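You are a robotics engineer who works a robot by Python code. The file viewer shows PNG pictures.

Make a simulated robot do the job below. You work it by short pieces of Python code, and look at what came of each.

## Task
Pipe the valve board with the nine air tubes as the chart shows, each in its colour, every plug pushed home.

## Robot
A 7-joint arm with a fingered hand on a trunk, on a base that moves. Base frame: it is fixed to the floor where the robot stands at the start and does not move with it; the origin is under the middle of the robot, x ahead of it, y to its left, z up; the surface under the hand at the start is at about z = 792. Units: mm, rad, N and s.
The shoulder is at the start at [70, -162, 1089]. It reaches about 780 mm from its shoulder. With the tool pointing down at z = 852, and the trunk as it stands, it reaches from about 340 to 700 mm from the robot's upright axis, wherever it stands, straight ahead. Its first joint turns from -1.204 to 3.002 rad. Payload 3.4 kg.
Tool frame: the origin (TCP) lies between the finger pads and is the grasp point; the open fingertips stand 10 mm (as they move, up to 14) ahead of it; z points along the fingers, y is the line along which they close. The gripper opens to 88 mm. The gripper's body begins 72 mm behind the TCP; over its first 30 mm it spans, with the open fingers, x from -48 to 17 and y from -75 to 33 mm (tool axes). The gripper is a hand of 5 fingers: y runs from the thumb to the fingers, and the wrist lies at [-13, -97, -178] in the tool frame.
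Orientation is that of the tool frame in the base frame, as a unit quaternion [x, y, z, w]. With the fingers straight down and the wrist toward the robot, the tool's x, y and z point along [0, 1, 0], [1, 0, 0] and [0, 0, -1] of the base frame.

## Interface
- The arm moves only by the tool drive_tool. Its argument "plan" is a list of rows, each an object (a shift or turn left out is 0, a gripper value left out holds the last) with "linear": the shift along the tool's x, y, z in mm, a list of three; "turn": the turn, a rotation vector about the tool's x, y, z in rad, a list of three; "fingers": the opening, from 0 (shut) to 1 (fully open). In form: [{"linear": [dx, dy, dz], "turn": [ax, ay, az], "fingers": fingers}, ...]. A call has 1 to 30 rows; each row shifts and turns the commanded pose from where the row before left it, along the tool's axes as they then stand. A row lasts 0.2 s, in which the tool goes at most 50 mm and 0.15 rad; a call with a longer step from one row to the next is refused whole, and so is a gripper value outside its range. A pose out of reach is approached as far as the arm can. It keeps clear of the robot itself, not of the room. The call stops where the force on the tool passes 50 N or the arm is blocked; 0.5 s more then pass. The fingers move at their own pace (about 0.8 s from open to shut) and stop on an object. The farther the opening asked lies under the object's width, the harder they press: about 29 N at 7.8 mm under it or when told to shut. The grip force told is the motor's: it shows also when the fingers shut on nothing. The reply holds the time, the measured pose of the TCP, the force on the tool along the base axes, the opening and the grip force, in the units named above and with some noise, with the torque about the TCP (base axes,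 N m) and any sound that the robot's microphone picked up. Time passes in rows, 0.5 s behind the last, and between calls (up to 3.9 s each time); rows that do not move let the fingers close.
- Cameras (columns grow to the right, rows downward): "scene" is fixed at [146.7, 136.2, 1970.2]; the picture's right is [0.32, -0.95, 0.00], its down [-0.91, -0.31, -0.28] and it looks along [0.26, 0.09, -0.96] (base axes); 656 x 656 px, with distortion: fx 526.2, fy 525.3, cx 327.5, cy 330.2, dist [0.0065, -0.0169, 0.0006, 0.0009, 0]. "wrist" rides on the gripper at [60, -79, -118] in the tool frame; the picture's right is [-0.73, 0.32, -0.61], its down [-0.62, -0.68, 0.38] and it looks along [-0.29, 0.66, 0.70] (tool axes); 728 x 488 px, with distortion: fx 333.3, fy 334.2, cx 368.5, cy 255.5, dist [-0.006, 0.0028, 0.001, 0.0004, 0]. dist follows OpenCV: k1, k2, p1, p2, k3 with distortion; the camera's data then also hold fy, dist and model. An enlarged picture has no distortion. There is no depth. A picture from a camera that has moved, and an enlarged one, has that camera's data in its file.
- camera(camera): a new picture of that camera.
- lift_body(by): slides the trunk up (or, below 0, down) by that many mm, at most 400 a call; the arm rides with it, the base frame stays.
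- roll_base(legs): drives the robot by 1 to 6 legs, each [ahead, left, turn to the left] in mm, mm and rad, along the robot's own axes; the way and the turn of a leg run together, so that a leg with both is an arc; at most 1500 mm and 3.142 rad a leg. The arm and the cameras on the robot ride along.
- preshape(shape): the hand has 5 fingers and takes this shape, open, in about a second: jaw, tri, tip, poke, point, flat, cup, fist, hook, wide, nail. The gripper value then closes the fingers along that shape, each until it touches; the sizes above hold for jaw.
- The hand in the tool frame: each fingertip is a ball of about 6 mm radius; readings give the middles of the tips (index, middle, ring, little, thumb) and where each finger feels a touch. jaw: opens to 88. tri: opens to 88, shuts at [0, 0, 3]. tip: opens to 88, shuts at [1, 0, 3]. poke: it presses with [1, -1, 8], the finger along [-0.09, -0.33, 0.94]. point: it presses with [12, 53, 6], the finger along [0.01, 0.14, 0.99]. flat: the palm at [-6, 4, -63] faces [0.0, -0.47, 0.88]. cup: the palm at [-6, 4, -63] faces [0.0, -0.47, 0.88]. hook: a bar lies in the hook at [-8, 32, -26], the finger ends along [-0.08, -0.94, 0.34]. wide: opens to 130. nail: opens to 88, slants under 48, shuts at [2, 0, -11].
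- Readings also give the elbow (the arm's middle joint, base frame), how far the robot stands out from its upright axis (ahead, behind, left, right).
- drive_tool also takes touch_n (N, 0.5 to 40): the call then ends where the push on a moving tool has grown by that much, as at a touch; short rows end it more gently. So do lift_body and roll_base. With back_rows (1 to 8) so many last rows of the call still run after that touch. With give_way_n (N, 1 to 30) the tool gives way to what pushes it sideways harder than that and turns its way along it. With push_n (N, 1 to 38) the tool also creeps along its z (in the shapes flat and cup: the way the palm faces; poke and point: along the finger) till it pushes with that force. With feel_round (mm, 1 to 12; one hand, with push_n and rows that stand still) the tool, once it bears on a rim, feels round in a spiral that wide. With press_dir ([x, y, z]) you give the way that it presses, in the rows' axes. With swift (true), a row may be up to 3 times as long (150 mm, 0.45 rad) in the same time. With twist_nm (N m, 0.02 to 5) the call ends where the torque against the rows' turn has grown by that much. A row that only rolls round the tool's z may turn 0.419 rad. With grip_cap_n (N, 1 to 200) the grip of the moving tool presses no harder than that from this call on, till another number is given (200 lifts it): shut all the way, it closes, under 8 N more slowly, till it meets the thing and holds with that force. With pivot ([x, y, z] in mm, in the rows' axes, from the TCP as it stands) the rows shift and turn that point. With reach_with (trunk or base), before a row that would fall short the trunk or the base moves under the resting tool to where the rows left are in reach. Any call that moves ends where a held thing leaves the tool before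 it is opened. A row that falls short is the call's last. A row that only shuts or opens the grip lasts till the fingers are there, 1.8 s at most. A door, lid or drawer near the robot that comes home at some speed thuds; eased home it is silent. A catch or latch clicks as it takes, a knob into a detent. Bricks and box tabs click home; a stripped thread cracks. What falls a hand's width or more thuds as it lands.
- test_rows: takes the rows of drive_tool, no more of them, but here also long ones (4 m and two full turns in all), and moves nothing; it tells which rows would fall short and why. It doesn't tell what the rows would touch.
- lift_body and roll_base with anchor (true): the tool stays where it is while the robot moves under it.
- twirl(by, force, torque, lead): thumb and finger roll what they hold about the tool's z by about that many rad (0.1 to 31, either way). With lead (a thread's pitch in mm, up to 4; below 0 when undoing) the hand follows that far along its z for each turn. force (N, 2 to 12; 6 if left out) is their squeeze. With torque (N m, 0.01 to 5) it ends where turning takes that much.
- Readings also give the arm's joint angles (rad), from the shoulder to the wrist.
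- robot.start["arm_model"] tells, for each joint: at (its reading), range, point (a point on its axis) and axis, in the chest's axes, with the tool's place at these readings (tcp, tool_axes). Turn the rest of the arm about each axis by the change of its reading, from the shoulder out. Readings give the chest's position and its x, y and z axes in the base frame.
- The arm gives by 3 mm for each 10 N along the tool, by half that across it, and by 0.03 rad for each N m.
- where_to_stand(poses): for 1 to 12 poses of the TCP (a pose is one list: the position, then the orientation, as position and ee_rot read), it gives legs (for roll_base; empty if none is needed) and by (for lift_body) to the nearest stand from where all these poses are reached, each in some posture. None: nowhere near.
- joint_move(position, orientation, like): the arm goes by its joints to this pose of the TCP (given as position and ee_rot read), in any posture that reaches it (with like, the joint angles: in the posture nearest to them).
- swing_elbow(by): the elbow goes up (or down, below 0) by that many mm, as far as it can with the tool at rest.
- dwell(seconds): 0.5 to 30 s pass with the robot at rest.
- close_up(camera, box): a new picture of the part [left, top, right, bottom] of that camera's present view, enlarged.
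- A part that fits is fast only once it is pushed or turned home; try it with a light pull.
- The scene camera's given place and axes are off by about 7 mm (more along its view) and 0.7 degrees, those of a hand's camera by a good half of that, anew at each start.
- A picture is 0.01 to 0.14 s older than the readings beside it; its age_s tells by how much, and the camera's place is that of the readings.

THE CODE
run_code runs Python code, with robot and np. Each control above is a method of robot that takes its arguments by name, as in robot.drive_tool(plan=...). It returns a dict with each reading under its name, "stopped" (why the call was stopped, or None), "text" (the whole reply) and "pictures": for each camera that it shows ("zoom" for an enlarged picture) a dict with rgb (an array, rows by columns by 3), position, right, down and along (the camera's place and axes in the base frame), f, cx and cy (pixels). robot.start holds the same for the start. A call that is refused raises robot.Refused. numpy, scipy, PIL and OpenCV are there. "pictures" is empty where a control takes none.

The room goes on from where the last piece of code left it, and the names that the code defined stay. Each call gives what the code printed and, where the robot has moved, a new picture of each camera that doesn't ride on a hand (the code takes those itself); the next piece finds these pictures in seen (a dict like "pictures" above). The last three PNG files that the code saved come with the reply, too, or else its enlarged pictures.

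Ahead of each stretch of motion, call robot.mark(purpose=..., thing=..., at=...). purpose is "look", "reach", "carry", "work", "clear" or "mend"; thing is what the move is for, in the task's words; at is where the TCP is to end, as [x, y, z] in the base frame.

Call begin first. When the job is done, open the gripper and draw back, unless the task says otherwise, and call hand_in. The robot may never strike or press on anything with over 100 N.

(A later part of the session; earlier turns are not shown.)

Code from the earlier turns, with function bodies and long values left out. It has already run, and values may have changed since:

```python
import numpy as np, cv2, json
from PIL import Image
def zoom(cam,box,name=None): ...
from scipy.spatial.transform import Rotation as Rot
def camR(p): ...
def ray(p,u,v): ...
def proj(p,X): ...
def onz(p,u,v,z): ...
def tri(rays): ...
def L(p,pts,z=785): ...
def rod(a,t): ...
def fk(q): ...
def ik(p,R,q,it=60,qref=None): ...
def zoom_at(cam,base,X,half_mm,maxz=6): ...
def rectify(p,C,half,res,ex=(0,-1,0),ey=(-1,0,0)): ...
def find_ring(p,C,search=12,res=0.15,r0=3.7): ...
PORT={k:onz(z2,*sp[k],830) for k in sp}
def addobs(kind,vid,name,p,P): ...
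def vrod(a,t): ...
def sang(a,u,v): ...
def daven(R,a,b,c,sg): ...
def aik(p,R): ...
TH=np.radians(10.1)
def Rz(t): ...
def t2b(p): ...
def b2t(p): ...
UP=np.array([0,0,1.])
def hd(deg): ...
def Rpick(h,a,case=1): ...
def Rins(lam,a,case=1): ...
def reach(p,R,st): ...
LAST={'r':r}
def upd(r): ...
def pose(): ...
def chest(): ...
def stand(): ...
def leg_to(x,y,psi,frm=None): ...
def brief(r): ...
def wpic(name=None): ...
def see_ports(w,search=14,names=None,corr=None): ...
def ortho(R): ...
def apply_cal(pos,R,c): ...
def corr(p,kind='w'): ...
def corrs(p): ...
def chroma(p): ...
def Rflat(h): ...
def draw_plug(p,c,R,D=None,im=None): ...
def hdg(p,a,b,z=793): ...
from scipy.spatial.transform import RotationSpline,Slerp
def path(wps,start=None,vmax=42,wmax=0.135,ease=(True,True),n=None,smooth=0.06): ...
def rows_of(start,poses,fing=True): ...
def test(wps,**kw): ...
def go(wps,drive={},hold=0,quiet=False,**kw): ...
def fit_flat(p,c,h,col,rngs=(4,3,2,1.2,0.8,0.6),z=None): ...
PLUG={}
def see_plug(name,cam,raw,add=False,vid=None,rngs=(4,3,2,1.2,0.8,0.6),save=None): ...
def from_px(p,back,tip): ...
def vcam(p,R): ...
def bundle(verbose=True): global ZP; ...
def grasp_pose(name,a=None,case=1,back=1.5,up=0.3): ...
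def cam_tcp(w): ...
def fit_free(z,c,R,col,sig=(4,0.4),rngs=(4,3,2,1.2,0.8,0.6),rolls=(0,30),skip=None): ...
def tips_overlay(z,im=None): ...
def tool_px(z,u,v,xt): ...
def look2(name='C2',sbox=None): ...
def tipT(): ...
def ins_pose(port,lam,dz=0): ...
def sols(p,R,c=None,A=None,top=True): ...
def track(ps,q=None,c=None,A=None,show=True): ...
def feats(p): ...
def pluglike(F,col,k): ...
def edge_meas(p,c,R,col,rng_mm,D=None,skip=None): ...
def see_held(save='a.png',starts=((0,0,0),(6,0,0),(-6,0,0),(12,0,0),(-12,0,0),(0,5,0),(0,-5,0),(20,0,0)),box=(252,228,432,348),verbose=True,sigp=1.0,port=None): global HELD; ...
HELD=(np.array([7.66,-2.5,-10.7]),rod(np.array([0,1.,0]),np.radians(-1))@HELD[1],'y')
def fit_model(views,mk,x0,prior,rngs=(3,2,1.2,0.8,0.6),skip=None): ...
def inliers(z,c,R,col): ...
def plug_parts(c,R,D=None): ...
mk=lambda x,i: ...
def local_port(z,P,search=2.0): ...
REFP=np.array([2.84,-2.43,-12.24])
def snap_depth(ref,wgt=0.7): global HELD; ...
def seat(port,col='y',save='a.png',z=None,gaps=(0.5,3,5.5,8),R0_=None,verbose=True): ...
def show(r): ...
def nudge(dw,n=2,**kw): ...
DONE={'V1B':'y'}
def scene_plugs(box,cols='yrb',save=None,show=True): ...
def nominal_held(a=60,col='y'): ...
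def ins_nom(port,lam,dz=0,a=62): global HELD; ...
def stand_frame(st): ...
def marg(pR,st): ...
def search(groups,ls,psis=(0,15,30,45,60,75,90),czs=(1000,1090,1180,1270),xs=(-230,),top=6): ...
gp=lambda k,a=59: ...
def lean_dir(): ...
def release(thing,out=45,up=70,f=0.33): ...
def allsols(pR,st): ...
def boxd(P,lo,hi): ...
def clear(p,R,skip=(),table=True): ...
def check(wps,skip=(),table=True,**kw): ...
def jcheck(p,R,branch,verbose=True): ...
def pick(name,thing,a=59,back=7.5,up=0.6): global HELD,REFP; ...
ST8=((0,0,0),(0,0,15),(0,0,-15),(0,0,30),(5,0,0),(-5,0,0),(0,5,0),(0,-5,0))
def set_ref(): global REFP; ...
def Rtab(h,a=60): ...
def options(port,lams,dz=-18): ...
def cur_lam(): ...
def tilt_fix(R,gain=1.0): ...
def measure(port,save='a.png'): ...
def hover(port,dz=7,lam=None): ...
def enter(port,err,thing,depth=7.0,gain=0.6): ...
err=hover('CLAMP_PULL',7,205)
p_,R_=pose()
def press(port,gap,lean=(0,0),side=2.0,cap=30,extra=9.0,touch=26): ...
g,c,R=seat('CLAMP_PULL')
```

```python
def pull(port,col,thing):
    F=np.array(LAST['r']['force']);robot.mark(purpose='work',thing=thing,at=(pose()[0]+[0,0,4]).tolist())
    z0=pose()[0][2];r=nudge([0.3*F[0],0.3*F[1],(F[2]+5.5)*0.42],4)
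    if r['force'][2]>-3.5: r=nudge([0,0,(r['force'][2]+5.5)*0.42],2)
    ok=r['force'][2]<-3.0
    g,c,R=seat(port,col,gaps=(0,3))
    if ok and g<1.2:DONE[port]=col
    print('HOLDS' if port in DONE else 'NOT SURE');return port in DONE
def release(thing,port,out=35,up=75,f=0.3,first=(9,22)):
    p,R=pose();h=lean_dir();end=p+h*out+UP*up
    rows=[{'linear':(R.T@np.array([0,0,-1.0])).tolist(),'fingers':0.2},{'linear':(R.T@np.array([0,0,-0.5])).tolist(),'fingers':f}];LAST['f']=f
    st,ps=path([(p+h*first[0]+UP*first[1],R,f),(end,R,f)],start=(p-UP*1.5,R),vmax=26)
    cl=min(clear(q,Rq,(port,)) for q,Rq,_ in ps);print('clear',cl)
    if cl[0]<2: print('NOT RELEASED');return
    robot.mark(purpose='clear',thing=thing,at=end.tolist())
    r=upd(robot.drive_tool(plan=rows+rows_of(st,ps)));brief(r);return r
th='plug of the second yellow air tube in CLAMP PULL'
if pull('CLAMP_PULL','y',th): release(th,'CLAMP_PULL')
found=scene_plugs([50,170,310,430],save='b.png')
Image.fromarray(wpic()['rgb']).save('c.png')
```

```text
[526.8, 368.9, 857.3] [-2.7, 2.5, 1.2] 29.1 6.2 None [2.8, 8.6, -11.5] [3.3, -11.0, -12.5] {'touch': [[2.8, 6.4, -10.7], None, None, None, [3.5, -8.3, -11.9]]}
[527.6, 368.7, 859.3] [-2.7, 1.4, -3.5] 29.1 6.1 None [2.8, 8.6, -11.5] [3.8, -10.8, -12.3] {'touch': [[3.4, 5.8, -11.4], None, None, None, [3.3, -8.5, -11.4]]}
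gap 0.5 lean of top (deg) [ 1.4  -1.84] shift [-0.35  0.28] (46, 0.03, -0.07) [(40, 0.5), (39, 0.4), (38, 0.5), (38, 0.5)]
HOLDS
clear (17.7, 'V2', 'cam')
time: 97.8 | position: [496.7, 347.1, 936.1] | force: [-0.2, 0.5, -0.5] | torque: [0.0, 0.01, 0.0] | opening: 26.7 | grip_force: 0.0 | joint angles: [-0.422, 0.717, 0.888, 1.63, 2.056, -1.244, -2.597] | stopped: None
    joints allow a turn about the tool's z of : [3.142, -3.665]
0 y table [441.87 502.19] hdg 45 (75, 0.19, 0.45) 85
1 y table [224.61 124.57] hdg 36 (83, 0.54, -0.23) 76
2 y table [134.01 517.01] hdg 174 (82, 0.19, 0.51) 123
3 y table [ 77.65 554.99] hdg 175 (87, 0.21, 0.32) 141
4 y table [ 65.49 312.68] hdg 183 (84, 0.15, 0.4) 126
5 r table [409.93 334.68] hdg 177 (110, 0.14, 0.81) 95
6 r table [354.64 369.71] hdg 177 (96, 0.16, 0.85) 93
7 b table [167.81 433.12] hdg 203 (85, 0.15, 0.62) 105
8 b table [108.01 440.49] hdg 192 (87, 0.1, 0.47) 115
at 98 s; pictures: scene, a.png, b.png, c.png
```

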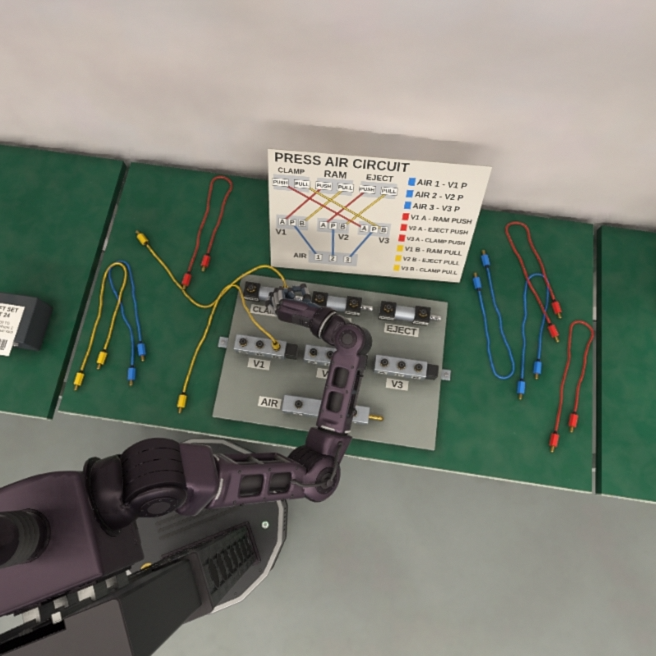

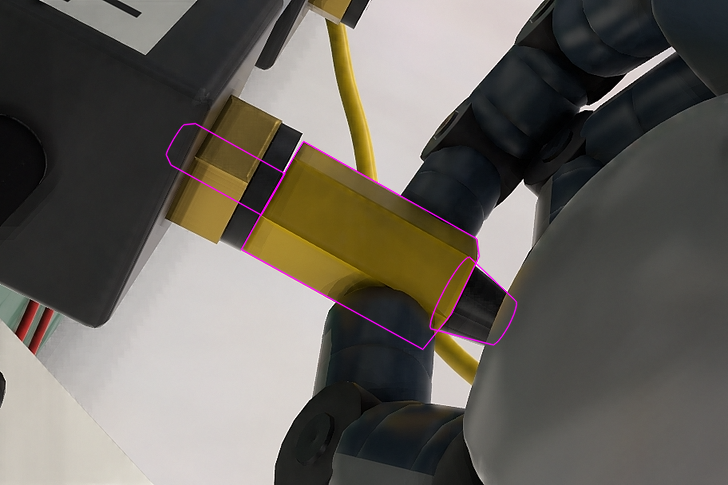

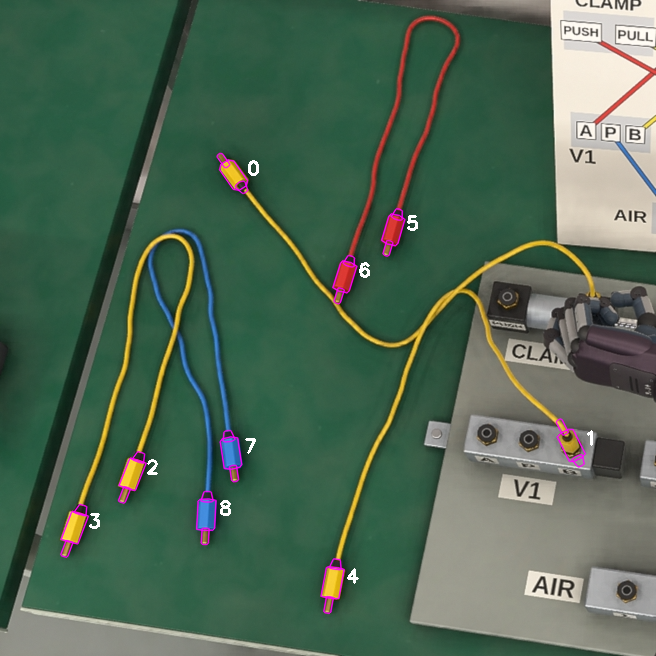

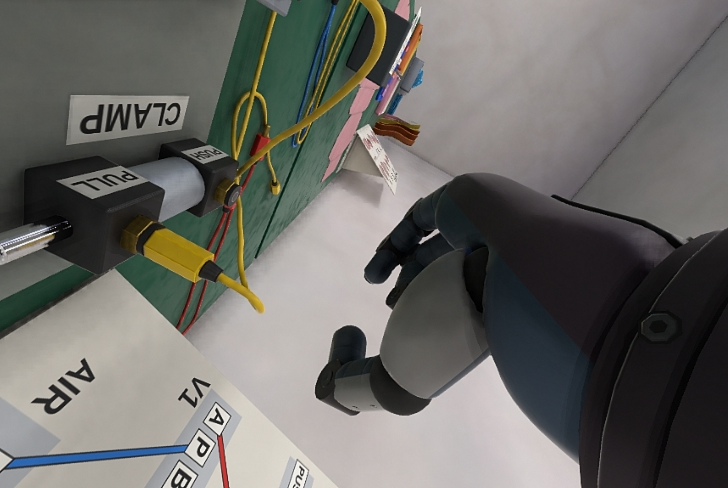

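```python
for k,i in dict(B1=0,A2=2,A1=3,C1=4,rL2=5,rL1=6,bL2=7,bL1=8).items():PLUG[k]=found[i]
pg,Rp=gp('C1');p_,R_=pose();print(stand())
Rm=Slerp([0,1],Rot.from_matrix([R_,Rp]))(0.6).as_matrix()
wps=[(t2b((170,260,945)),Rm,0.33),(pg+[0,0,30],Rp,0.33)]
check(wps)
for b in('norm','flip+'):jcheck(pg+[0,0,110],Rp,b)
for lam in(180,195,205,212):print(lam,allsols(ins_nom('RAM_PULL',lam,-16,a=70),stand()),clear(*ins_nom('RAM_PULL',lam,-18,a=70),skip=('RAM_PULL',)))
```

```text
[-234.52  325.4    30.02 1157.5 ]
16 rows | every row is in reach | clear (29.9, 'table', 'ttip') row 15 | track {'q': [-0.13, 1.01, -0.28, 2.09, 1.66, -1.21, -0.51], 'margin': 0.16, 'end': 0.2, 'step': 0.23, 'cost': 2.49, 'elbow': 954.41}
norm q [-0.87  2.31 -0.08  2.26  0.36  0.43  1.26] margin 0.25 dq [-0.44  1.6  -0.97  0.63 -1.7   1.67  3.85] clear (53.4, 'V2P', 'cam') 0 min elbow 950.0
[[ 320.  114.  937.  -47.   -6.  950.]
 [ 360.  129.  931.   -8.  -38. 1010.]
 [ 384.  166.  941.   34.  -49. 1074.]
 [ 378.  234.  944.   76.  -38. 1137.]
 [ 319.  311.  925.  115.   -6. 1193.]
 [ 204.  348.  894.  149.   45. 1238.]
 [  68.  314.  886.  173.  111. 1270.]]
flip+ q [ 1.54  1.44 -2.07  2.26  2.09 -0.75 -0.55] margin 0.25 dq [ 1.96  0.72 -2.96  0.63  0.03  0.49  2.04] clear (49.5, 'V1B', 'cam') 3 min elbow 949.0
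[[ 320.  114.  937.  -47.   -6.  950.]
 [ 320.  283.  957.   31.   20.  957.]
 [ 268.  390.  968.   91.   38.  988.]
 [ 207.  426.  953.  130.   45. 1034.]
 [ 157.  407.  924.  144.   37. 1081.]
 [ 116.  359.  899.  137.   17. 1120.]
 [  68.  314.  886.  114.   -9. 1141.]]
180 [('norm', 0.5, array([-0.62,  0.9 ,  0.71,  1.14, -0.65,  0.92,  0.13]), array([ -42.,  -41., 1000.])), ('flip-', 0.29, array([ 0.59,  1.6 , -1.85,  1.14, -2.  , -1.13,  2.34]), array([  65.,  -45., 1137.])), ('flip+', 0.17, array([ 2.75,  2.39, -2.22,  1.14,  2.03, -1.11, -2.83]), array([-36.,  -7., 956.]))] (-14.3, 'V3A', 'cam')
195 [('norm', 0.13, array([-0.5 ,  1.22,  0.09,  0.73, -0.04,  1.28, -0.26]), array([  30.,  -44., 1053.])), ('flip-', 0.1, array([-0.42,  1.36, -0.4 ,  0.73, -2.73, -1.31,  2.71]), array([  50.,  -42., 1078.])), ('flip+', 0.01, array([-0.46,  1.13,  0.29,  0.73,  2.83, -1.3 ,  2.99]), array([  22.,  -40., 1035.]))] (-0.4, 'V3', 'cam')
205 [] (18.3, 'cyl', 'iDIP')
212 [] (18.3, 'cyl', 'iDIP')
at 98 s; pictures: scene
```

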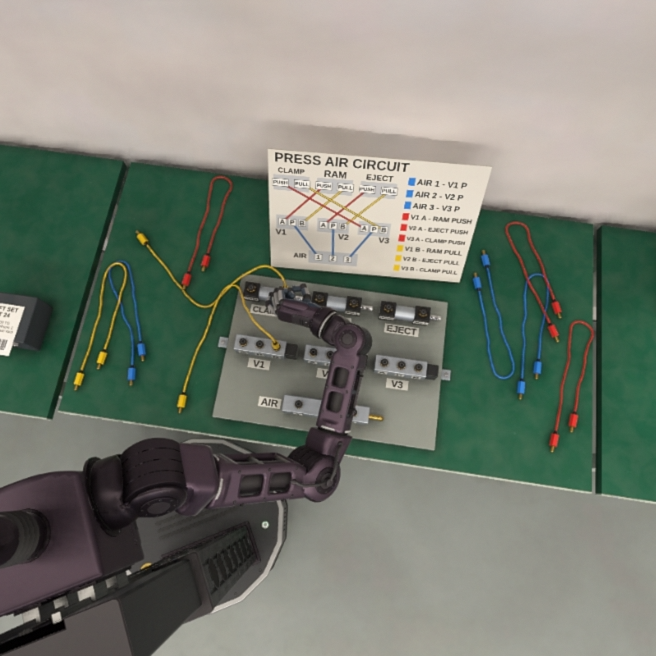

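```python
G=[[gp('rL1')],[ins_nom('RAM_PUSH',206,-16,a=68)],[gp('C1')],[ins_nom('RAM_PULL',206,-16,a=68)]]
res=search(G,range(50,251,25),psis=(45,52,60,68,75),czs=(1040,1090,1157),xs=(-218,),top=6)
st=res[0][1]
for g in G:print(allsols(g[0],st))
print(clear(*gp('rL1'),table=False))
```

```text
(0.26, (-218, 50, 68, 1040), [(0, {'flip': 0.22, 'norm': 0.26}), (0, {'flip': 0.35, 'norm': 0.35}), (0, {'flip': 0.26, 'norm': 0.26}), (0, {'flip': 0.26, 'norm': 0.26})])
(0.26, (-218, 125, 60, 1090), [(0, {'flip': 0.24, 'norm': 0.3}), (0, {'flip': 0.45, 'norm': 0.45}), (0, {'flip': 0.26, 'norm': 0.09}), (0, {'flip': 0.29, 'norm': 0.29})])
(0.26, (-218, 150, 52, 1090), [(0, {'flip': 0.22, 'norm': 0.26}), (0, {'flip': 0.52, 'norm': 0.52}), (0, {'flip': 0.28, 'norm': 0.03}), (0, {'flip': 0.36, 'norm': 0.38})])
(0.25, (-218, 75, 60, 1040), [(0, {'flip': 0.21, 'norm': 0.25}), (0, {'flip': 0.39, 'norm': 0.39}), (0, {'flip': 0.26, 'norm': 0.24}), (0, {'flip': 0.34, 'norm': 0.34})])
(0.24, (-218, 175, 52, 1090), [(0, {'flip': 0.23, 'norm': 0.29}), (0, {'flip': 0.48, 'norm': 0.48}), (0, {'flip': 0.24, 'norm': 0.06}), (0, {'flip': 0.29, 'norm': 0.35})])
(0.24, (-218, 200, 45, 1090), [(0, {'flip': 0.2, 'norm': 0.24}), (0, {'flip': 0.48, 'norm': 0.55}), (0, {'flip': 0.25, 'norm': 0.09}), (0, {'flip': 0.28, 'norm': 0.38})])
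[('norm', 0.26, array([ 1.57,  1.03, -2.29,  0.71, -0.08,  1.14,  2.13]), array([ 259.,  123., 1021.])), ('flip+', 0.22, array([ 1.31,  1.08, -1.65,  0.71,  2.59, -1.19, -0.84]), array([259., 108., 994.]))]
[('norm', 0.35, array([ 0.5 ,  2.21, -1.89,  2.02,  1.34,  1.06, -1.16]), array([ 169., -124., 1180.])), ('flip-', 0.35, array([ 0.5 ,  2.21, -1.89,  2.02, -1.8 , -1.06,  1.98]), array([ 169., -124., 1180.]))]
[('norm', 0.26, array([-0.82,  2.29, -0.09,  2.25,  1.54,  0.34,  0.61]), array([ 237.,  120., 1157.])), ('flip-', 0.26, array([-0.82,  2.29, -0.09,  2.25, -1.6 , -0.34, -2.53]), array([ 237.,  120., 1157.])), ('flip+', 0.26, array([-0.86,  1.93,  0.19,  2.25,  1.87, -0.09,  0.16]), array([ 263.,   42., 1093.]))]
[('norm', 0.26, array([ 0.72,  2.28, -2.15,  1.82,  1.08,  1.16, -0.96]), array([ 140., -162., 1167.])), ('flip-', 0.26, array([ 0.72,  2.28, -2.15,  1.82, -2.06, -1.16,  2.18]), array([ 140., -162., 1167.]))]
(48.6, 'chart', 'wrist')
at 98 s; pictures: none, as the robot has not moved
```

```python
pg,Rp=gp('rL1');robot.mark(purpose='reach',thing='plug of the left red air tube',at=pg.tolist())
r=upd(robot.roll_base(legs=[leg_to(-226,230,42),leg_to(-219,150,55,frm=(-226,230,42))]));brief(r);print(stand())
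for b in('norm','flip+'):jcheck(pg+[0,0,67+50],Rp,b)
```

```text
time: 100.1 | position: [536.8, 434.4, 934.7] | force: [-0.5, -0.9, 0.4] | torque: [-0.03, 0.02, 0.03] | opening: 26.7 | grip_force: 0.0 | joint angles: [-0.421, 0.717, 0.888, 1.627, 2.058, -1.246, -2.601] | stopped: None
[-218.08  147.46   55.05 1157.6 ]
norm q [ 1.62  0.99 -2.27  0.9  -0.18  1.11  2.11] margin 0.3 dq [ 2.04  0.27 -3.16 -0.72 -2.24  2.36  4.71] clear (-7.0, 'CLAMP_PULL', 'cam') 2 min elbow 939.0
[[ 374.  190.  937.   92.  -73.  950.]
 [ 407.  307.  850.  139.   -6.  939.]
 [ 423.  411.  834.  181.   54.  955.]
 [ 424.  497.  873.  215.  101.  991.]
 [ 387.  544.  916.  240.  129. 1039.]
 [ 346.  508.  910.  256.  137. 1094.]
 [ 357.  370.  893.  263.  125. 1148.]]
flip+ q [ 1.38  1.05 -1.74  0.9   2.58 -1.17 -0.86] margin 0.24 dq [ 1.8   0.33 -2.63 -0.72  0.52  0.08  1.74] clear (-5.5, 'CLAMP_PULL', 'cam') 3 min elbow 943.0
[[ 374.  190.  937.   92.  -73.  950.]
 [ 336.  308.  910.  137.  -16.  943.]
 [ 290.  390.  898.  177.   35.  957.]
 [ 260.  430.  889.  210.   76.  987.]
 [ 261.  436.  880.  235.  103. 1028.]
 [ 296.  414.  879.  252.  114. 1073.]
 [ 357.  370.  893.  261.  109. 1118.]]
at 100 s; pictures: scene
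```

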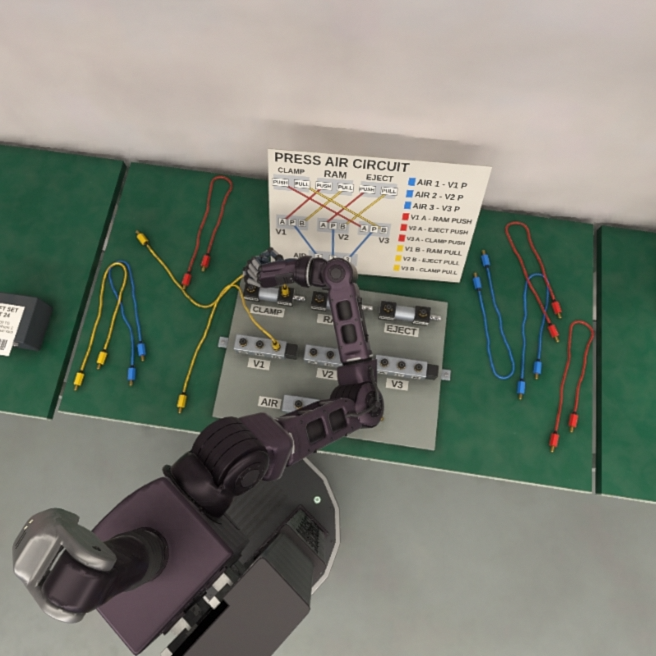

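```python
def jpath(q0,q1,c,A):
    cl=[];P=[]
    for s in np.linspace(0,1,25):
        t,Rr,Pj,_=fk(q0+(q1-q0)*s);cl.append(clear(c+A@t,A@Rr));P.append(np.r_[b2t(c+A@t),b2t(c+A@Pj[3])])
    return min(cl),np.array(P)
p_,R_=pose();c,A=chest();q1=[s for s in allsols((pg+[0,0,130],Rp),stand()) if s[0]=='norm'][0][2]
for tgt in((330,270,1000),(300,300,1020),(330,270,1040)):
  for fr in(0.3,0.6):
    Rm=Slerp([0,1],Rot.from_matrix([R_,Rp]))(fr).as_matrix();ps=path([(t2b(tgt),Rm)])[1];tr=track(ps,show=False)
    if tr is None:continue
    cl,P=jpath(tr['q'],q1,c,A);print(tgt,fr,len(ps),tr['q'],round(tr['margin'],2),cl,'min z',P[:,2].min().round(),P[:,5].min().round(),'len',np.linalg.norm(np.diff(P[:,:3],axis=0),axis=1).sum().round())
```

```text
(330, 270, 1000) 0.3 7 [-0.61  1.09  0.84  2.    1.85 -0.91 -1.46] 0.21 (90.4, 'chart', 'wrist') min z 905.0 1008.0 len 473.0
(330, 270, 1000) 0.6 11 [-0.58  1.34  0.76  1.81  1.97 -1.06 -0.95] 0.19 (89.0, 'chart', 'flange') min z 905.0 1050.0 len 476.0
(300, 300, 1020) 0.3 7 [-0.49  1.1   0.76  2.14  1.69 -0.92 -1.22] 0.22 (90.4, 'chart', 'wrist') min z 905.0 1014.0 len 448.0
(300, 300, 1020) 0.6 11 [-0.58  1.4   0.76  1.94  1.93 -0.99 -0.77] 0.2 (90.4, 'chart', 'wrist') min z 905.0 1058.0 len 450.0
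(330, 270, 1040) 0.3 7 [-0.5   1.11  0.89  2.01  1.83 -1.04 -1.35] 0.2 (90.4, 'chart', 'wrist') min z 906.0 1016.0 len 496.0
(330, 270, 1040) 0.6 11 [-0.49  1.36  0.8   1.81  1.97 -1.17 -0.87] 0.19 (90.4, 'chart', 'wrist') min z 906.0 1058.0 len 502.0
at 100 s; pictures: none, as the robot has not moved
```

```python
Rm=Slerp([0,1],Rot.from_matrix([R_,Rp]))(0.3).as_matrix()
wps=[(t2b((330,270,1000)),Rm,0.33)]
if check(wps):
    r=go(wps,ease=(True,False),quiet=True)
    q1=jcheck(pg+[0,0,125],Rp,'norm',verbose=False)
    r=upd(robot.joint_move(position=(pg+[0,0,125]).tolist(),orientation=Rot.from_matrix(Rp).as_quat().tolist(),like=q1.tolist()));brief(r)
    if not r['stopped']:
        r=upd(robot.lift_body(by=-62));brief(r);print(stand())
    w=wpic('a.png');z=see_plug('rL1','wrist',w,save='b.png');z=see_plug('rL2','wrist',w)
```

```text
7 rows | every row is in reach | clear (58.6, 'RAM_PUSH', 'cam') row 0 | track {'q': [-0.61, 1.09, 0.84, 2.0, 1.85, -0.91, -1.46], 'margin': 0.21, 'end': 0.5, 'step': 0.24, 'cost': 0.96, 'elbow': 954.64}
norm q [ 1.6   1.02 -2.16  0.92 -0.28  1.12  2.17] margin 0.29 dq [ 2.19 -0.06 -3.   -1.1  -2.11  2.05  3.6 ] clear (88.3, 'chart', 'wrist') 24 min elbow 1006.0
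time: 107.0 | position: [488.9, 608.6, 902.3] | force: [0.1, 0.2, 0.8] | torque: [0.02, 0.01, 0.0] | opening: 28.6 | grip_force: 0.0 | joint angles: [1.581, 1.037, -2.107, 0.937, -0.335, 1.122, 2.197] | stopped: None
time: 108.2 | position: [487.2, 607.5, 839.4] | force: [0.3, 0.7, 0.2] | torque: [-0.01, 0.02, 0.02] | opening: 28.6 | grip_force: 0.0 | joint angles: [1.585, 1.037, -2.117, 0.942, -0.326, 1.117, 2.19] | stopped: None
[-217.03  148.18   55.05 1097.5 ]
rL1 wrist [483.52 608.95 787.  ] -173.9 d [-1.14  1.7 ] -1.0 (53, 0.07, -0.03)
rL2 wrist [543.27 584.45 787.  ] -172.1 d [-1.96  1.99] 0.4 (116, 0.06, -0.02)
at 108 s; pictures: scene, a.png, b.png
```

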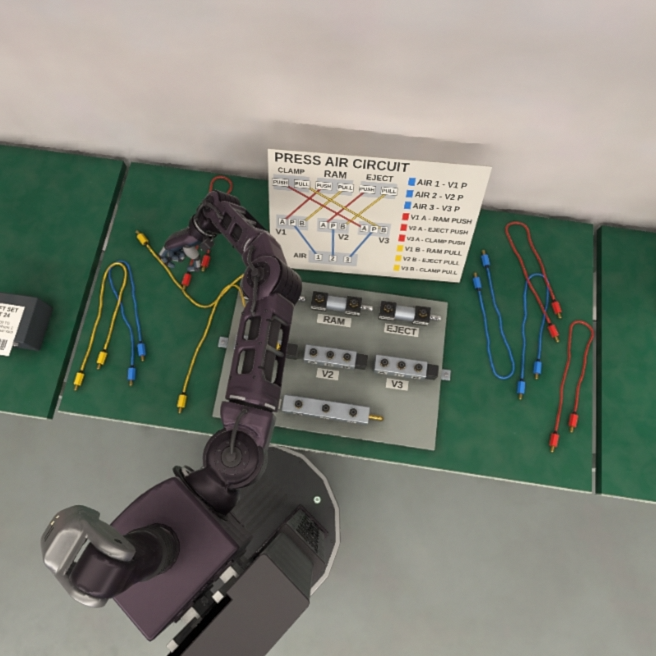

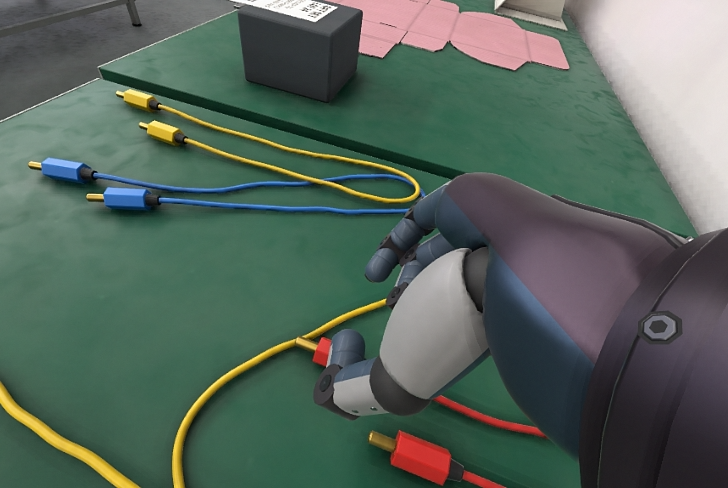

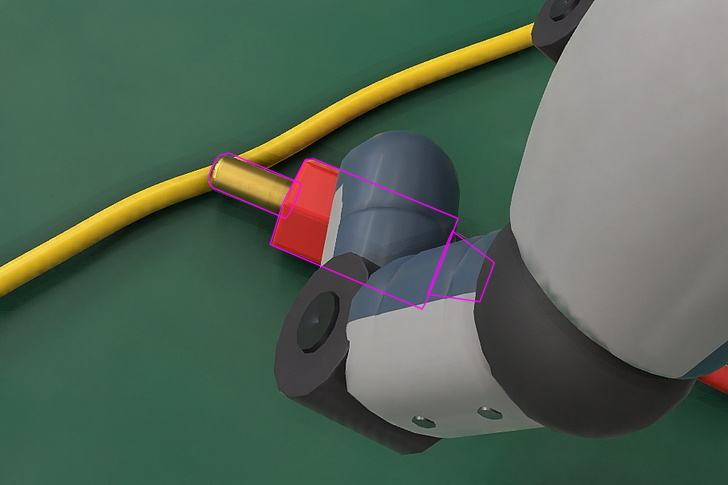

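```python
def pick(name,thing,a=59,back=7.0,up=-0.3,dest=None):
    global HELD,REFP
    pg,Rp=grasp_pose(name,a=a,back=back,up=up);robot.mark(purpose='reach',thing=thing,at=pg.tolist())
    if pose()[0][2]>pg[2]+13:
        r=go([(pg+[0,0,9],Rp)],vmax=20,quiet=True,hold=1)
        see_plug(name,'wrist',wpic(),rngs=(3,2,1.2,.8,.6));pg,Rp=grasp_pose(name,a=a,back=back,up=up)
    r=go([(pg,Rp)],drive=dict(touch_n=2.5),vmax=4,quiet=True);show(r);print('off',pose()[0]-pg)
    if pose()[0][2]>pg[2]+2.2: print('STOPPED HIGH');Image.fromarray(zoom('wrist',[252,200,472,380])['rgb']).save('a.png');return False
    return shut(name,thing,dest)
def shut(name,thing,dest=None):
    global HELD
    r=upd(robot.drive_tool(plan=[{'fingers':0.0},{'linear':[0,0,0]},{'linear':[0,0,0]}],grip_cap_n=5));LAST['f']=0;show(r)
    c,h,col=PLUG[name];p_,R_=pose();HELD=(R_.T@(c-p_)+[0.5,-2,-1.5],R_.T@Rflat(h),col)
    if dest is not None: robot.mark(purpose='carry',thing=thing,at=list(map(float,dest)))
    r=go([(p_+[0,0,14],R_)],vmax=7,drive=dict(grip_cap_n=8),quiet=True);show(r)
    z=see_held('a.png',starts=ST8,sigp=2.5);set_ref();return True
pick('rL1','plug of the left red air tube',dest=ins_nom('RAM_PUSH',206,-14)[0])
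```

```text
rL1 wrist [485.   608.17 787.  ] -172.6 d [ 1.48 -0.78] 1.3 (91, 0.04, 0.09)
[485.1, 609.6, 776.0] [-0.7, 0.5, 3.3] 0.0 29.0 None [2.2, 19.3, -9.5] [0.8, -20.5, -11.6] {'touch': [[-1.5, 16.9, -4.8], [-10.4, 0.8, -20.2], None, None, [-3.3, -24.3, -4.6]]}
off [-2.4   0.8  -0.19]
[487.0, 608.6, 776.2] [0.1, -0.3, 1.4] 4.5 12.9 None [3.4, 11.2, -9.9] [2.4, -14.1, -11.3] {'mean force': [0.22, 0.22, 2.49], 'touch': [[2.5, 8.3, -10.7], [-9.5, 2.8, -20.9], None, None, [0.1, -11.5, -7.7]]}
[487.2, 607.4, 789.4] [0.2, 0.1, 0.2] 3.9 10.9 None [3.6, 9.9, -9.8] [2.3, -14.4, -12.0] {'touch': [[3.9, 6.4, -11.6], None, None, None, [2.3, -9.4, -12.2]]}
held c [  8.79  -0.92 -11.63] a 67.5 yaw -1.8 hexx [-0.07 -0.99  0.08] tip [33.72 -1.75 -1.28] +- [0.02 0.05 0.07] (103, 0.03, -0.06) [95, 95, 93, 88, 88] | world axis [-0.98 -0.15  0.15]
pinch on axis [  3.52  -0.75 -13.82] behind centre 5.7
at 113 s; pictures: scene, a.png
```

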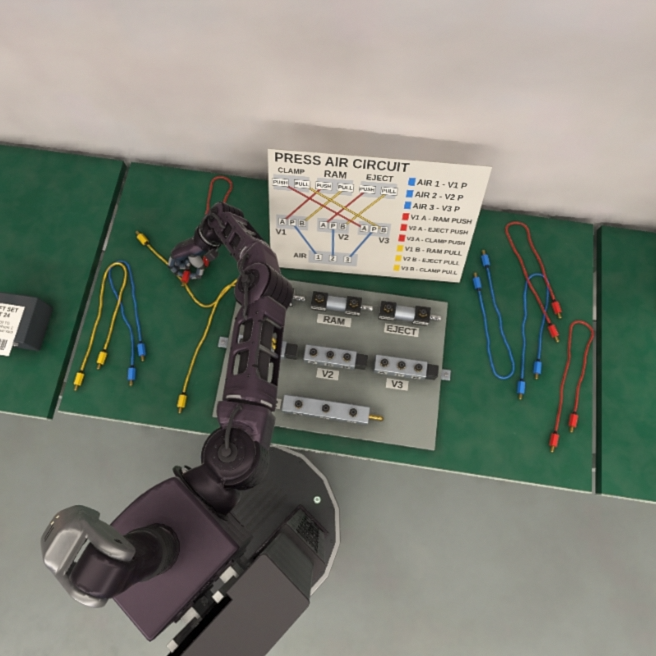

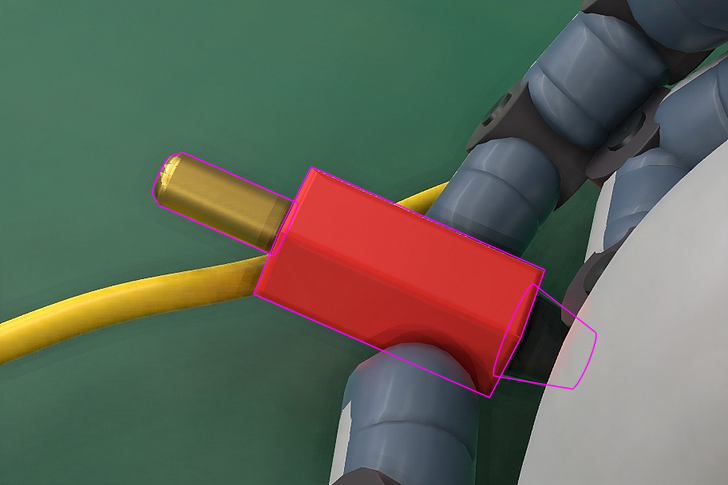

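```python
def carry(port,lam,vias,dz=22,cap=26,dry=False):
    "vias: [(table point, share of the turn or a rotation)]"
    p_,R_=pose();p1,R1=ins_pose(port,lam,dz);p2,_=ins_pose(port,lam,-18);sl=Slerp([0,1],Rot.from_matrix([R_,R1]))
    wps=[(t2b(v),sl(f).as_matrix() if np.isscalar(f) else f) for v,f in vias]+[(p1,R1)]
    ok=check(wps+[(p2,R1)],skip=(port,),table=False)
    if dry or not ok:return False
    r=go(wps,drive=dict(grip_cap_n=cap),quiet=True);show(r);print(r['joint angles'],'elbow',b2t(r['elbow']))
    if r['stopped']:return False
    z=see_held('a.png',port=port);Image.fromarray(wpic()['rgb']).save('b.png');set_ref();options(port,(lam-6,lam,lam+6));return True
vias=[((340,355,880),0.05),((310,220,945),0.5),((330,80,935),0.92)]
carry('RAM_PUSH',206,vias)
```

```text
18 rows | every row is in reach | clear (18.5, 'cyl', 'ttip') row 17 | track {'q': [2.11, 2.55, -2.07, 1.76, -0.79, 0.84, 0.43], 'margin': 0.01, 'end': 0.02, 'step': 0.33, 'cost': 5.73, 'elbow': 959.88}
[482.6, 406.5, 943.1] [0.1, -0.4, 0.3] 16.7 0.0 stopped in row 13: the held thing left the tool; the commanded pose is now the measured one [3.9, 1.7, -11.0] [1.4, -6.5, -12.4] {'stopped in row 13': 'the held thing left the tool; the commanded pose is now the measured one'}
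[2.121, 2.187, -1.824, 2.162, -1.41, 1.028, 2.059] elbow [  97.4  -141.75 1003.8 ]
at 116 s; pictures: scene
```

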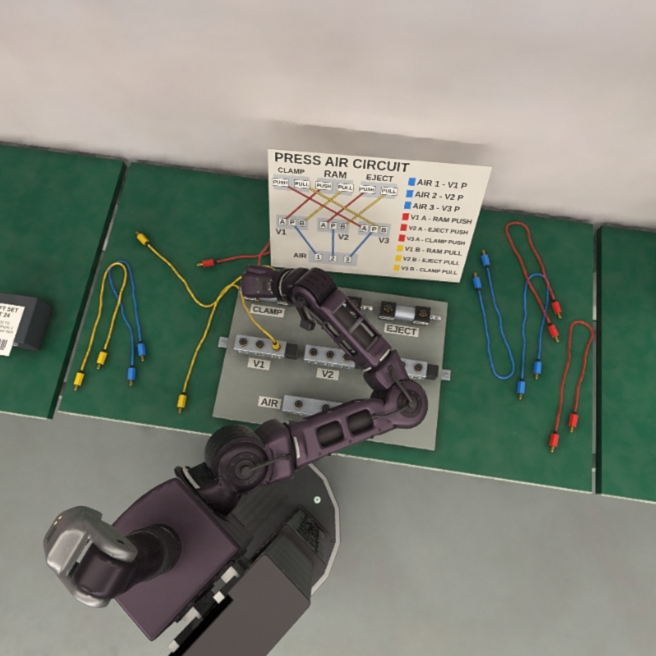

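```python
print(LAST['r']['text'])
zs=zoom('scene',[180,190,340,350],'a.png');w=wpic('b.png')
```

```text
time: 116.3
position: [482.6, 406.5, 943.1]
ee_rot: [-0.195, 0.939, 0.119, 0.255]
force: [0.1, -0.4, 0.3]
torque: [0.01, -0.04, 0.02]
opening: 0.0
grip_force: 16.7
shape: nail
fingertips: [[3.9, 1.7, -11.0], [-7.3, -1.7, -48.4], [-21.1, -4.0, -55.2], [-30.9, -4.1, -59.0], [1.4, -6.5, -12.4]]
joint angles: [2.121, 2.187, -1.824, 2.162, -1.41, 1.028, 2.059]
elbow: [321.1, 58.6, 1003.8]
joints allow a turn about the tool's z of: [0.698, -3.491]
trunk travel left (down, up): [-580.0, 360.0]
robot x, y, heading: [-43.2, 289.1, 1.138]
stands out: [347.0, 261.0, 261.0, 515.0]
chest position: [-40.3, 288.7, 1092.6]
chest axes: [[0.4203, 0.9074, -0.0002], [-0.9074, 0.4203, 0.0025], [0.0023, -0.0009, 1.0]]
stopped in row 13: the held thing left the tool; the commanded pose is now the measured one
at 117 s; pictures: a.png, b.png
```

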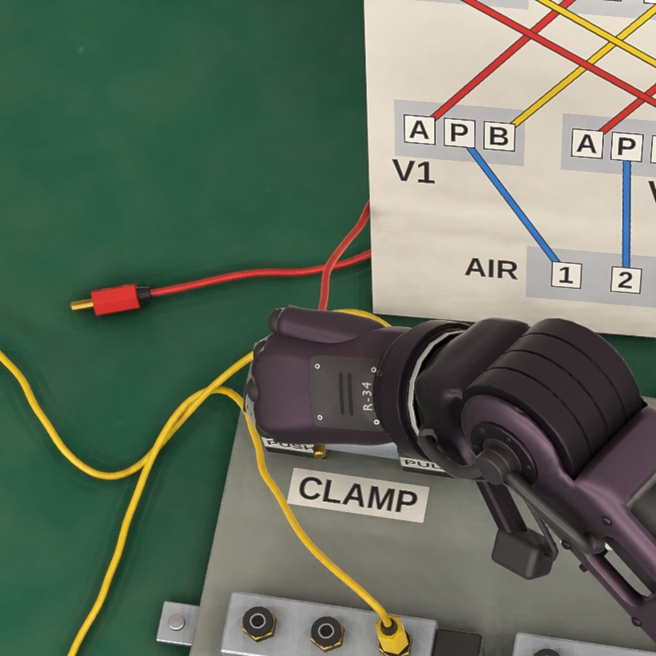

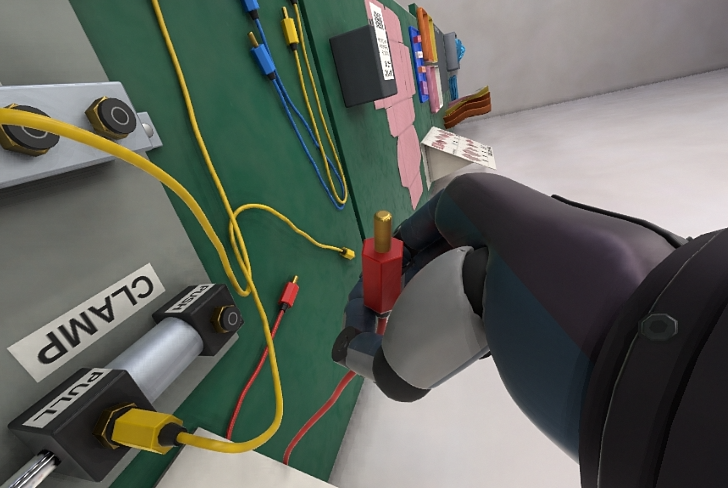

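```python
z0=zoom('wrist',[290,200,480,390]);p_,R_=cam_tcp(z0);z=corr(z0);wc=corr(w);best=[]
for dc in(110,120,130):
  for dt in(-30,-20,-10):
    o,d1=ray(wc,382,280);o,d2=ray(wc,383,213);c=o+d1*dc;t=o+d2*(dc+dt+5);d=(t-c)/np.linalg.norm(t-c);xx=np.cross(d,d1);xx/=np.linalg.norm(xx)
    for ro in(0,30):
        cf,Rf,e=fit_free(z,c,np.c_[xx,np.cross(d,xx),d]@Rz(np.radians(ro)),'r',sig=(10,0.5),rolls=(0,),rngs=(3,2,1.2,0.7));best.append((inliers(z,cf,Rf,'r'),cf,Rf))
s,cf,Rf=max(best,key=lambda t:t[0]);print(s,'tool c',R_.T@(cf-p_),'axis',R_.T@Rf[:,2],'world axis (table)',Rz(-TH)@Rf[:,2],'down in tool',R_.T@-UP)
Image.fromarray(draw_plug(z,cf,Rf)).save('a.png');CAGED=(R_.T@(cf-p_),R_.T@Rf)
found=scene_plugs([50,170,310,430],save='b.png')
```

```text
73.07570671010964 tool c [ 11.42  -0.97 -35.47] axis [ 0.67  0.06 -0.74] world axis (table) [-0.94 -0.23  0.27] down in tool [ 0.53 -0.13  0.84]
0 y table [441.64 501.33] hdg 50 (76, 0.21, 0.41) 86
1 y table [223.78 124.7 ] hdg 155 (28, 0.33, -0.1) 33
2 y table [133.98 517.03] hdg 174 (82, 0.2, 0.47) 121
3 y table [ 77.62 555.02] hdg 175 (88, 0.21, 0.27) 141
4 y table [ 65.32 312.66] hdg 183 (84, 0.13, 0.38) 126
5 r table [404.97 327.45] hdg 108 (98, 0.21, 0.61) 123
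6 b table [167.78 433.18] hdg 203 (85, 0.2, 0.54) 107
7 b table [107.97 440.59] hdg 192 (88, 0.11, 0.41) 109
at 117 s; pictures: a.png, b.png
```

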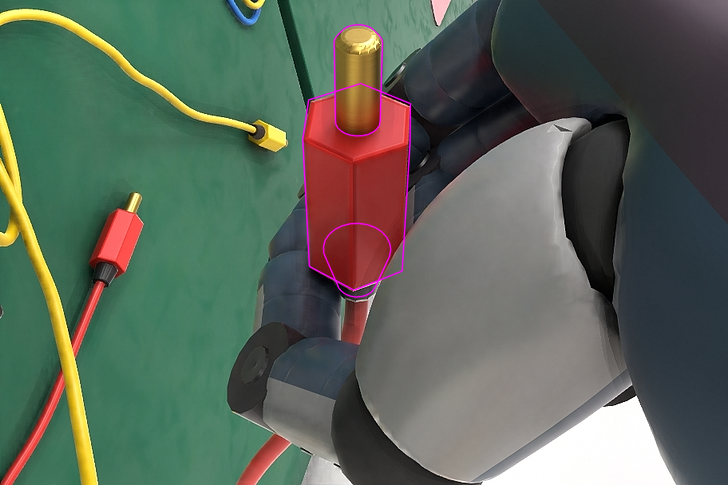

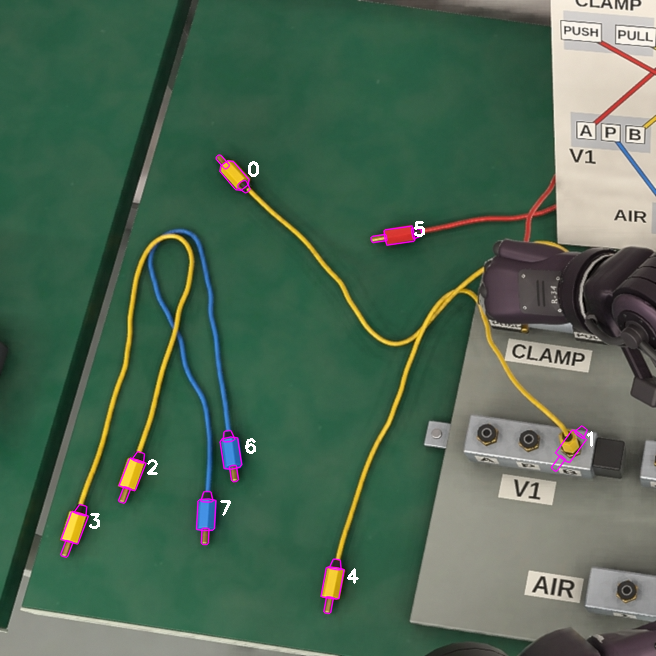

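```python
p_,R_=pose();tgt=t2b((225,378,783))
wps=[(t2b((235,340,930)),R_),(tgt+[0,0,40],R_),(tgt,R_)]
if check(wps):
    robot.mark(purpose='mend',thing='plug of the left red air tube',at=tgt.tolist())
    r=go(wps,vmax=26,drive=dict(grip_cap_n=8),quiet=True);show(r);print(r['joint angles'])
    w=wpic('a.png');zs=zoom('scene',[100,200,340,440],'b.png')
```

```text
11 rows | every row is in reach | clear (1.8, 'table', 'ttip') row 10 | track {'q': [-1.11, 2.45, 0.02, 2.23, -0.59, -0.92, 1.9], 'margin': 0.05, 'end': 0.05, 'step': 0.69, 'cost': 10.41, 'elbow': 1072.73}
[357.4, 593.1, 783.4] [0.9, -0.8, 0.0] 4.1 0.0 None [3.9, 1.7, -11.0] [1.7, -5.3, -11.1] {}
[-1.138, 2.258, 0.169, 2.222, -0.504, -0.808, 1.658]
at 122 s; pictures: scene, a.png, b.png
```

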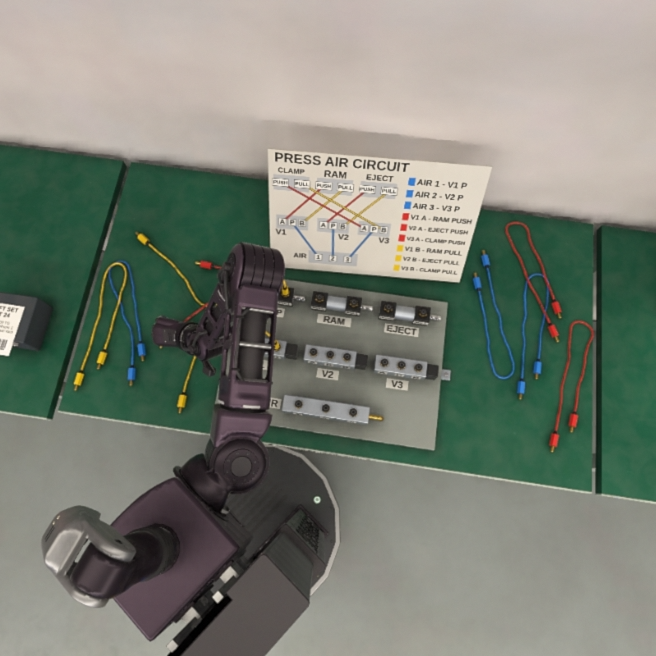

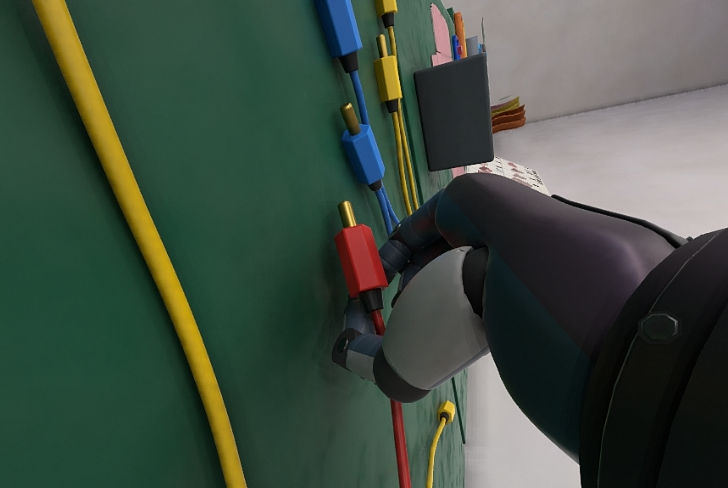

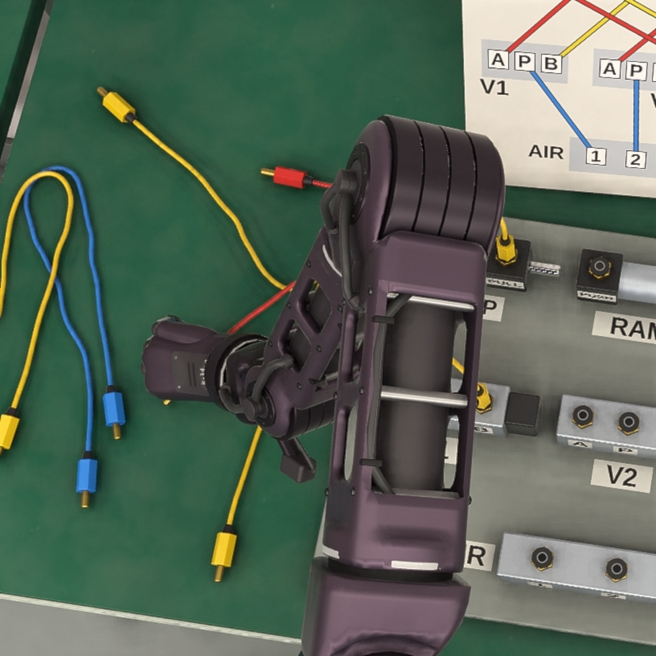

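```python
p_,R_=pose()
r=upd(robot.drive_tool(plan=[{'fingers':0.36}]));LAST['f']=0.36
Rn=Rtab(175,59)
wps=[(p_+[0,0,28],R_,0.36),(t2b((205,382,825)),Rn,0.33)]
if check(wps):
    r=go(wps,vmax=20,quiet=True);show(r);print(r['joint angles'])
w=wpic('a.png');found=scene_plugs([50,170,310,430],save='b.png')
```

```text
11 rows | every row is in reach | clear (17.0, 'table', 'ttip') row 0 | track {'q': [-0.97, 2.29, 0.1, 1.8, 0.59, 0.48, 1.58], 'margin': 0.08, 'end': 0.18, 'step': 0.29, 'cost': 1.71, 'elbow': 1160.7}
[334.3, 592.5, 826.5] [0.3, 0.7, -0.5] 0.1 29.7 None [0.8, 20.1, -11.1] [0.5, -21.6, -11.6] {}
[-1.049, 2.093, 0.358, 1.812, -0.035, 0.407, 2.107]
0 y table [441.84 500.4 ] hdg 55 (76, 0.19, 0.43) 98
1 y table [133.99 517.06] hdg 174 (83, 0.19, 0.47) 129
2 y table [ 77.69 555.03] hdg 176 (87, 0.21, 0.29) 152
3 y table [ 65.35 311.23] hdg 179 (84, 0.16, 0.41) 145
4 r table [209.91 394.72] hdg 130 (113, 0.1, 0.66) 104
5 b table [168.25 431.9 ] hdg 200 (86, 0.17, 0.53) 110
6 b table [108.02 440.6 ] hdg 192 (87, 0.12, 0.44) 124
at 126 s; pictures: scene, a.png, b.png
```

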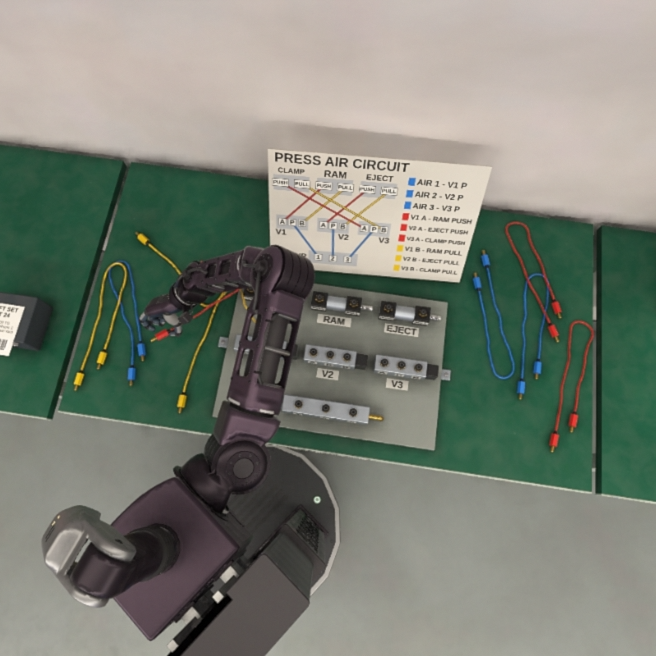

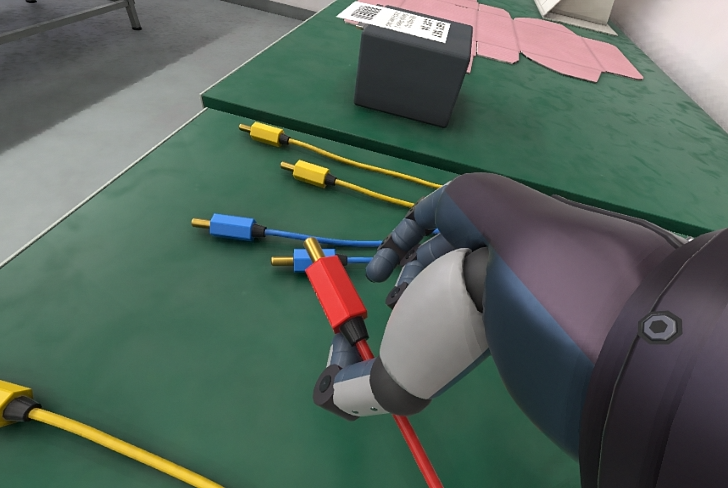

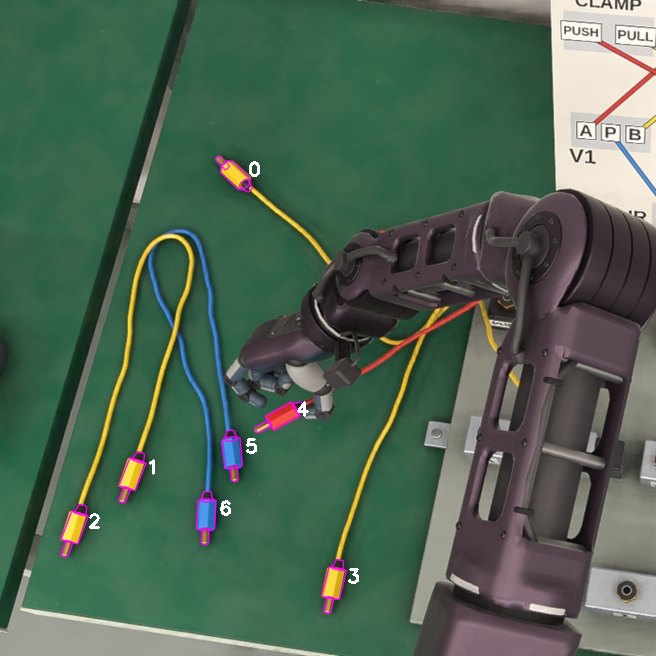

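```python
Rn=Rtab(138,59)
wps=[(t2b((207,372,800)),Rn,0.62)]
if check(wps):
    r=go(wps,vmax=20,wmax=0.11,quiet=True,hold=1);show(r);print(r['joint angles'])
w=wpic('a.png');found=scene_plugs([50,170,310,430],save='b.png')
```

```text
7 rows | every row is in reach | clear (23.5, 'table', 'ttip') row 6 | track {'q': [-1.07, 1.93, 0.32, 2.15, -0.09, -0.35, 2.45], 'margin': 0.07, 'end': 0.09, 'step': 0.28, 'cost': 2.61, 'elbow': 1122.23}
[339.3, 583.4, 798.2] [0.6, -0.4, -0.4] 0.1 54.6 None [0.4, 33.2, -7.2] [0.2, -34.8, -7.1] {}
[-1.129, 1.887, 0.415, 2.145, 0.04, -0.346, 2.286]
0 y table [441.85 500.28] hdg 55 (77, 0.18, 0.49) 95
1 y table [133.99 517.02] hdg 174 (82, 0.19, 0.47) 126
2 y table [ 77.65 555.05] hdg 176 (88, 0.22, 0.29) 150
3 y table [ 65.36 312.7 ] hdg 183 (83, 0.14, 0.38) 134
4 r table [399.85 331.32] hdg 86 (112, 0.16, 0.71) 109
5 b table [167.7 433.2] hdg 203 (83, 0.19, 0.49) 108
6 b table [107.93 440.58] hdg 192 (88, 0.12, 0.4) 116
at 129 s; pictures: scene, a.png, b.png
```

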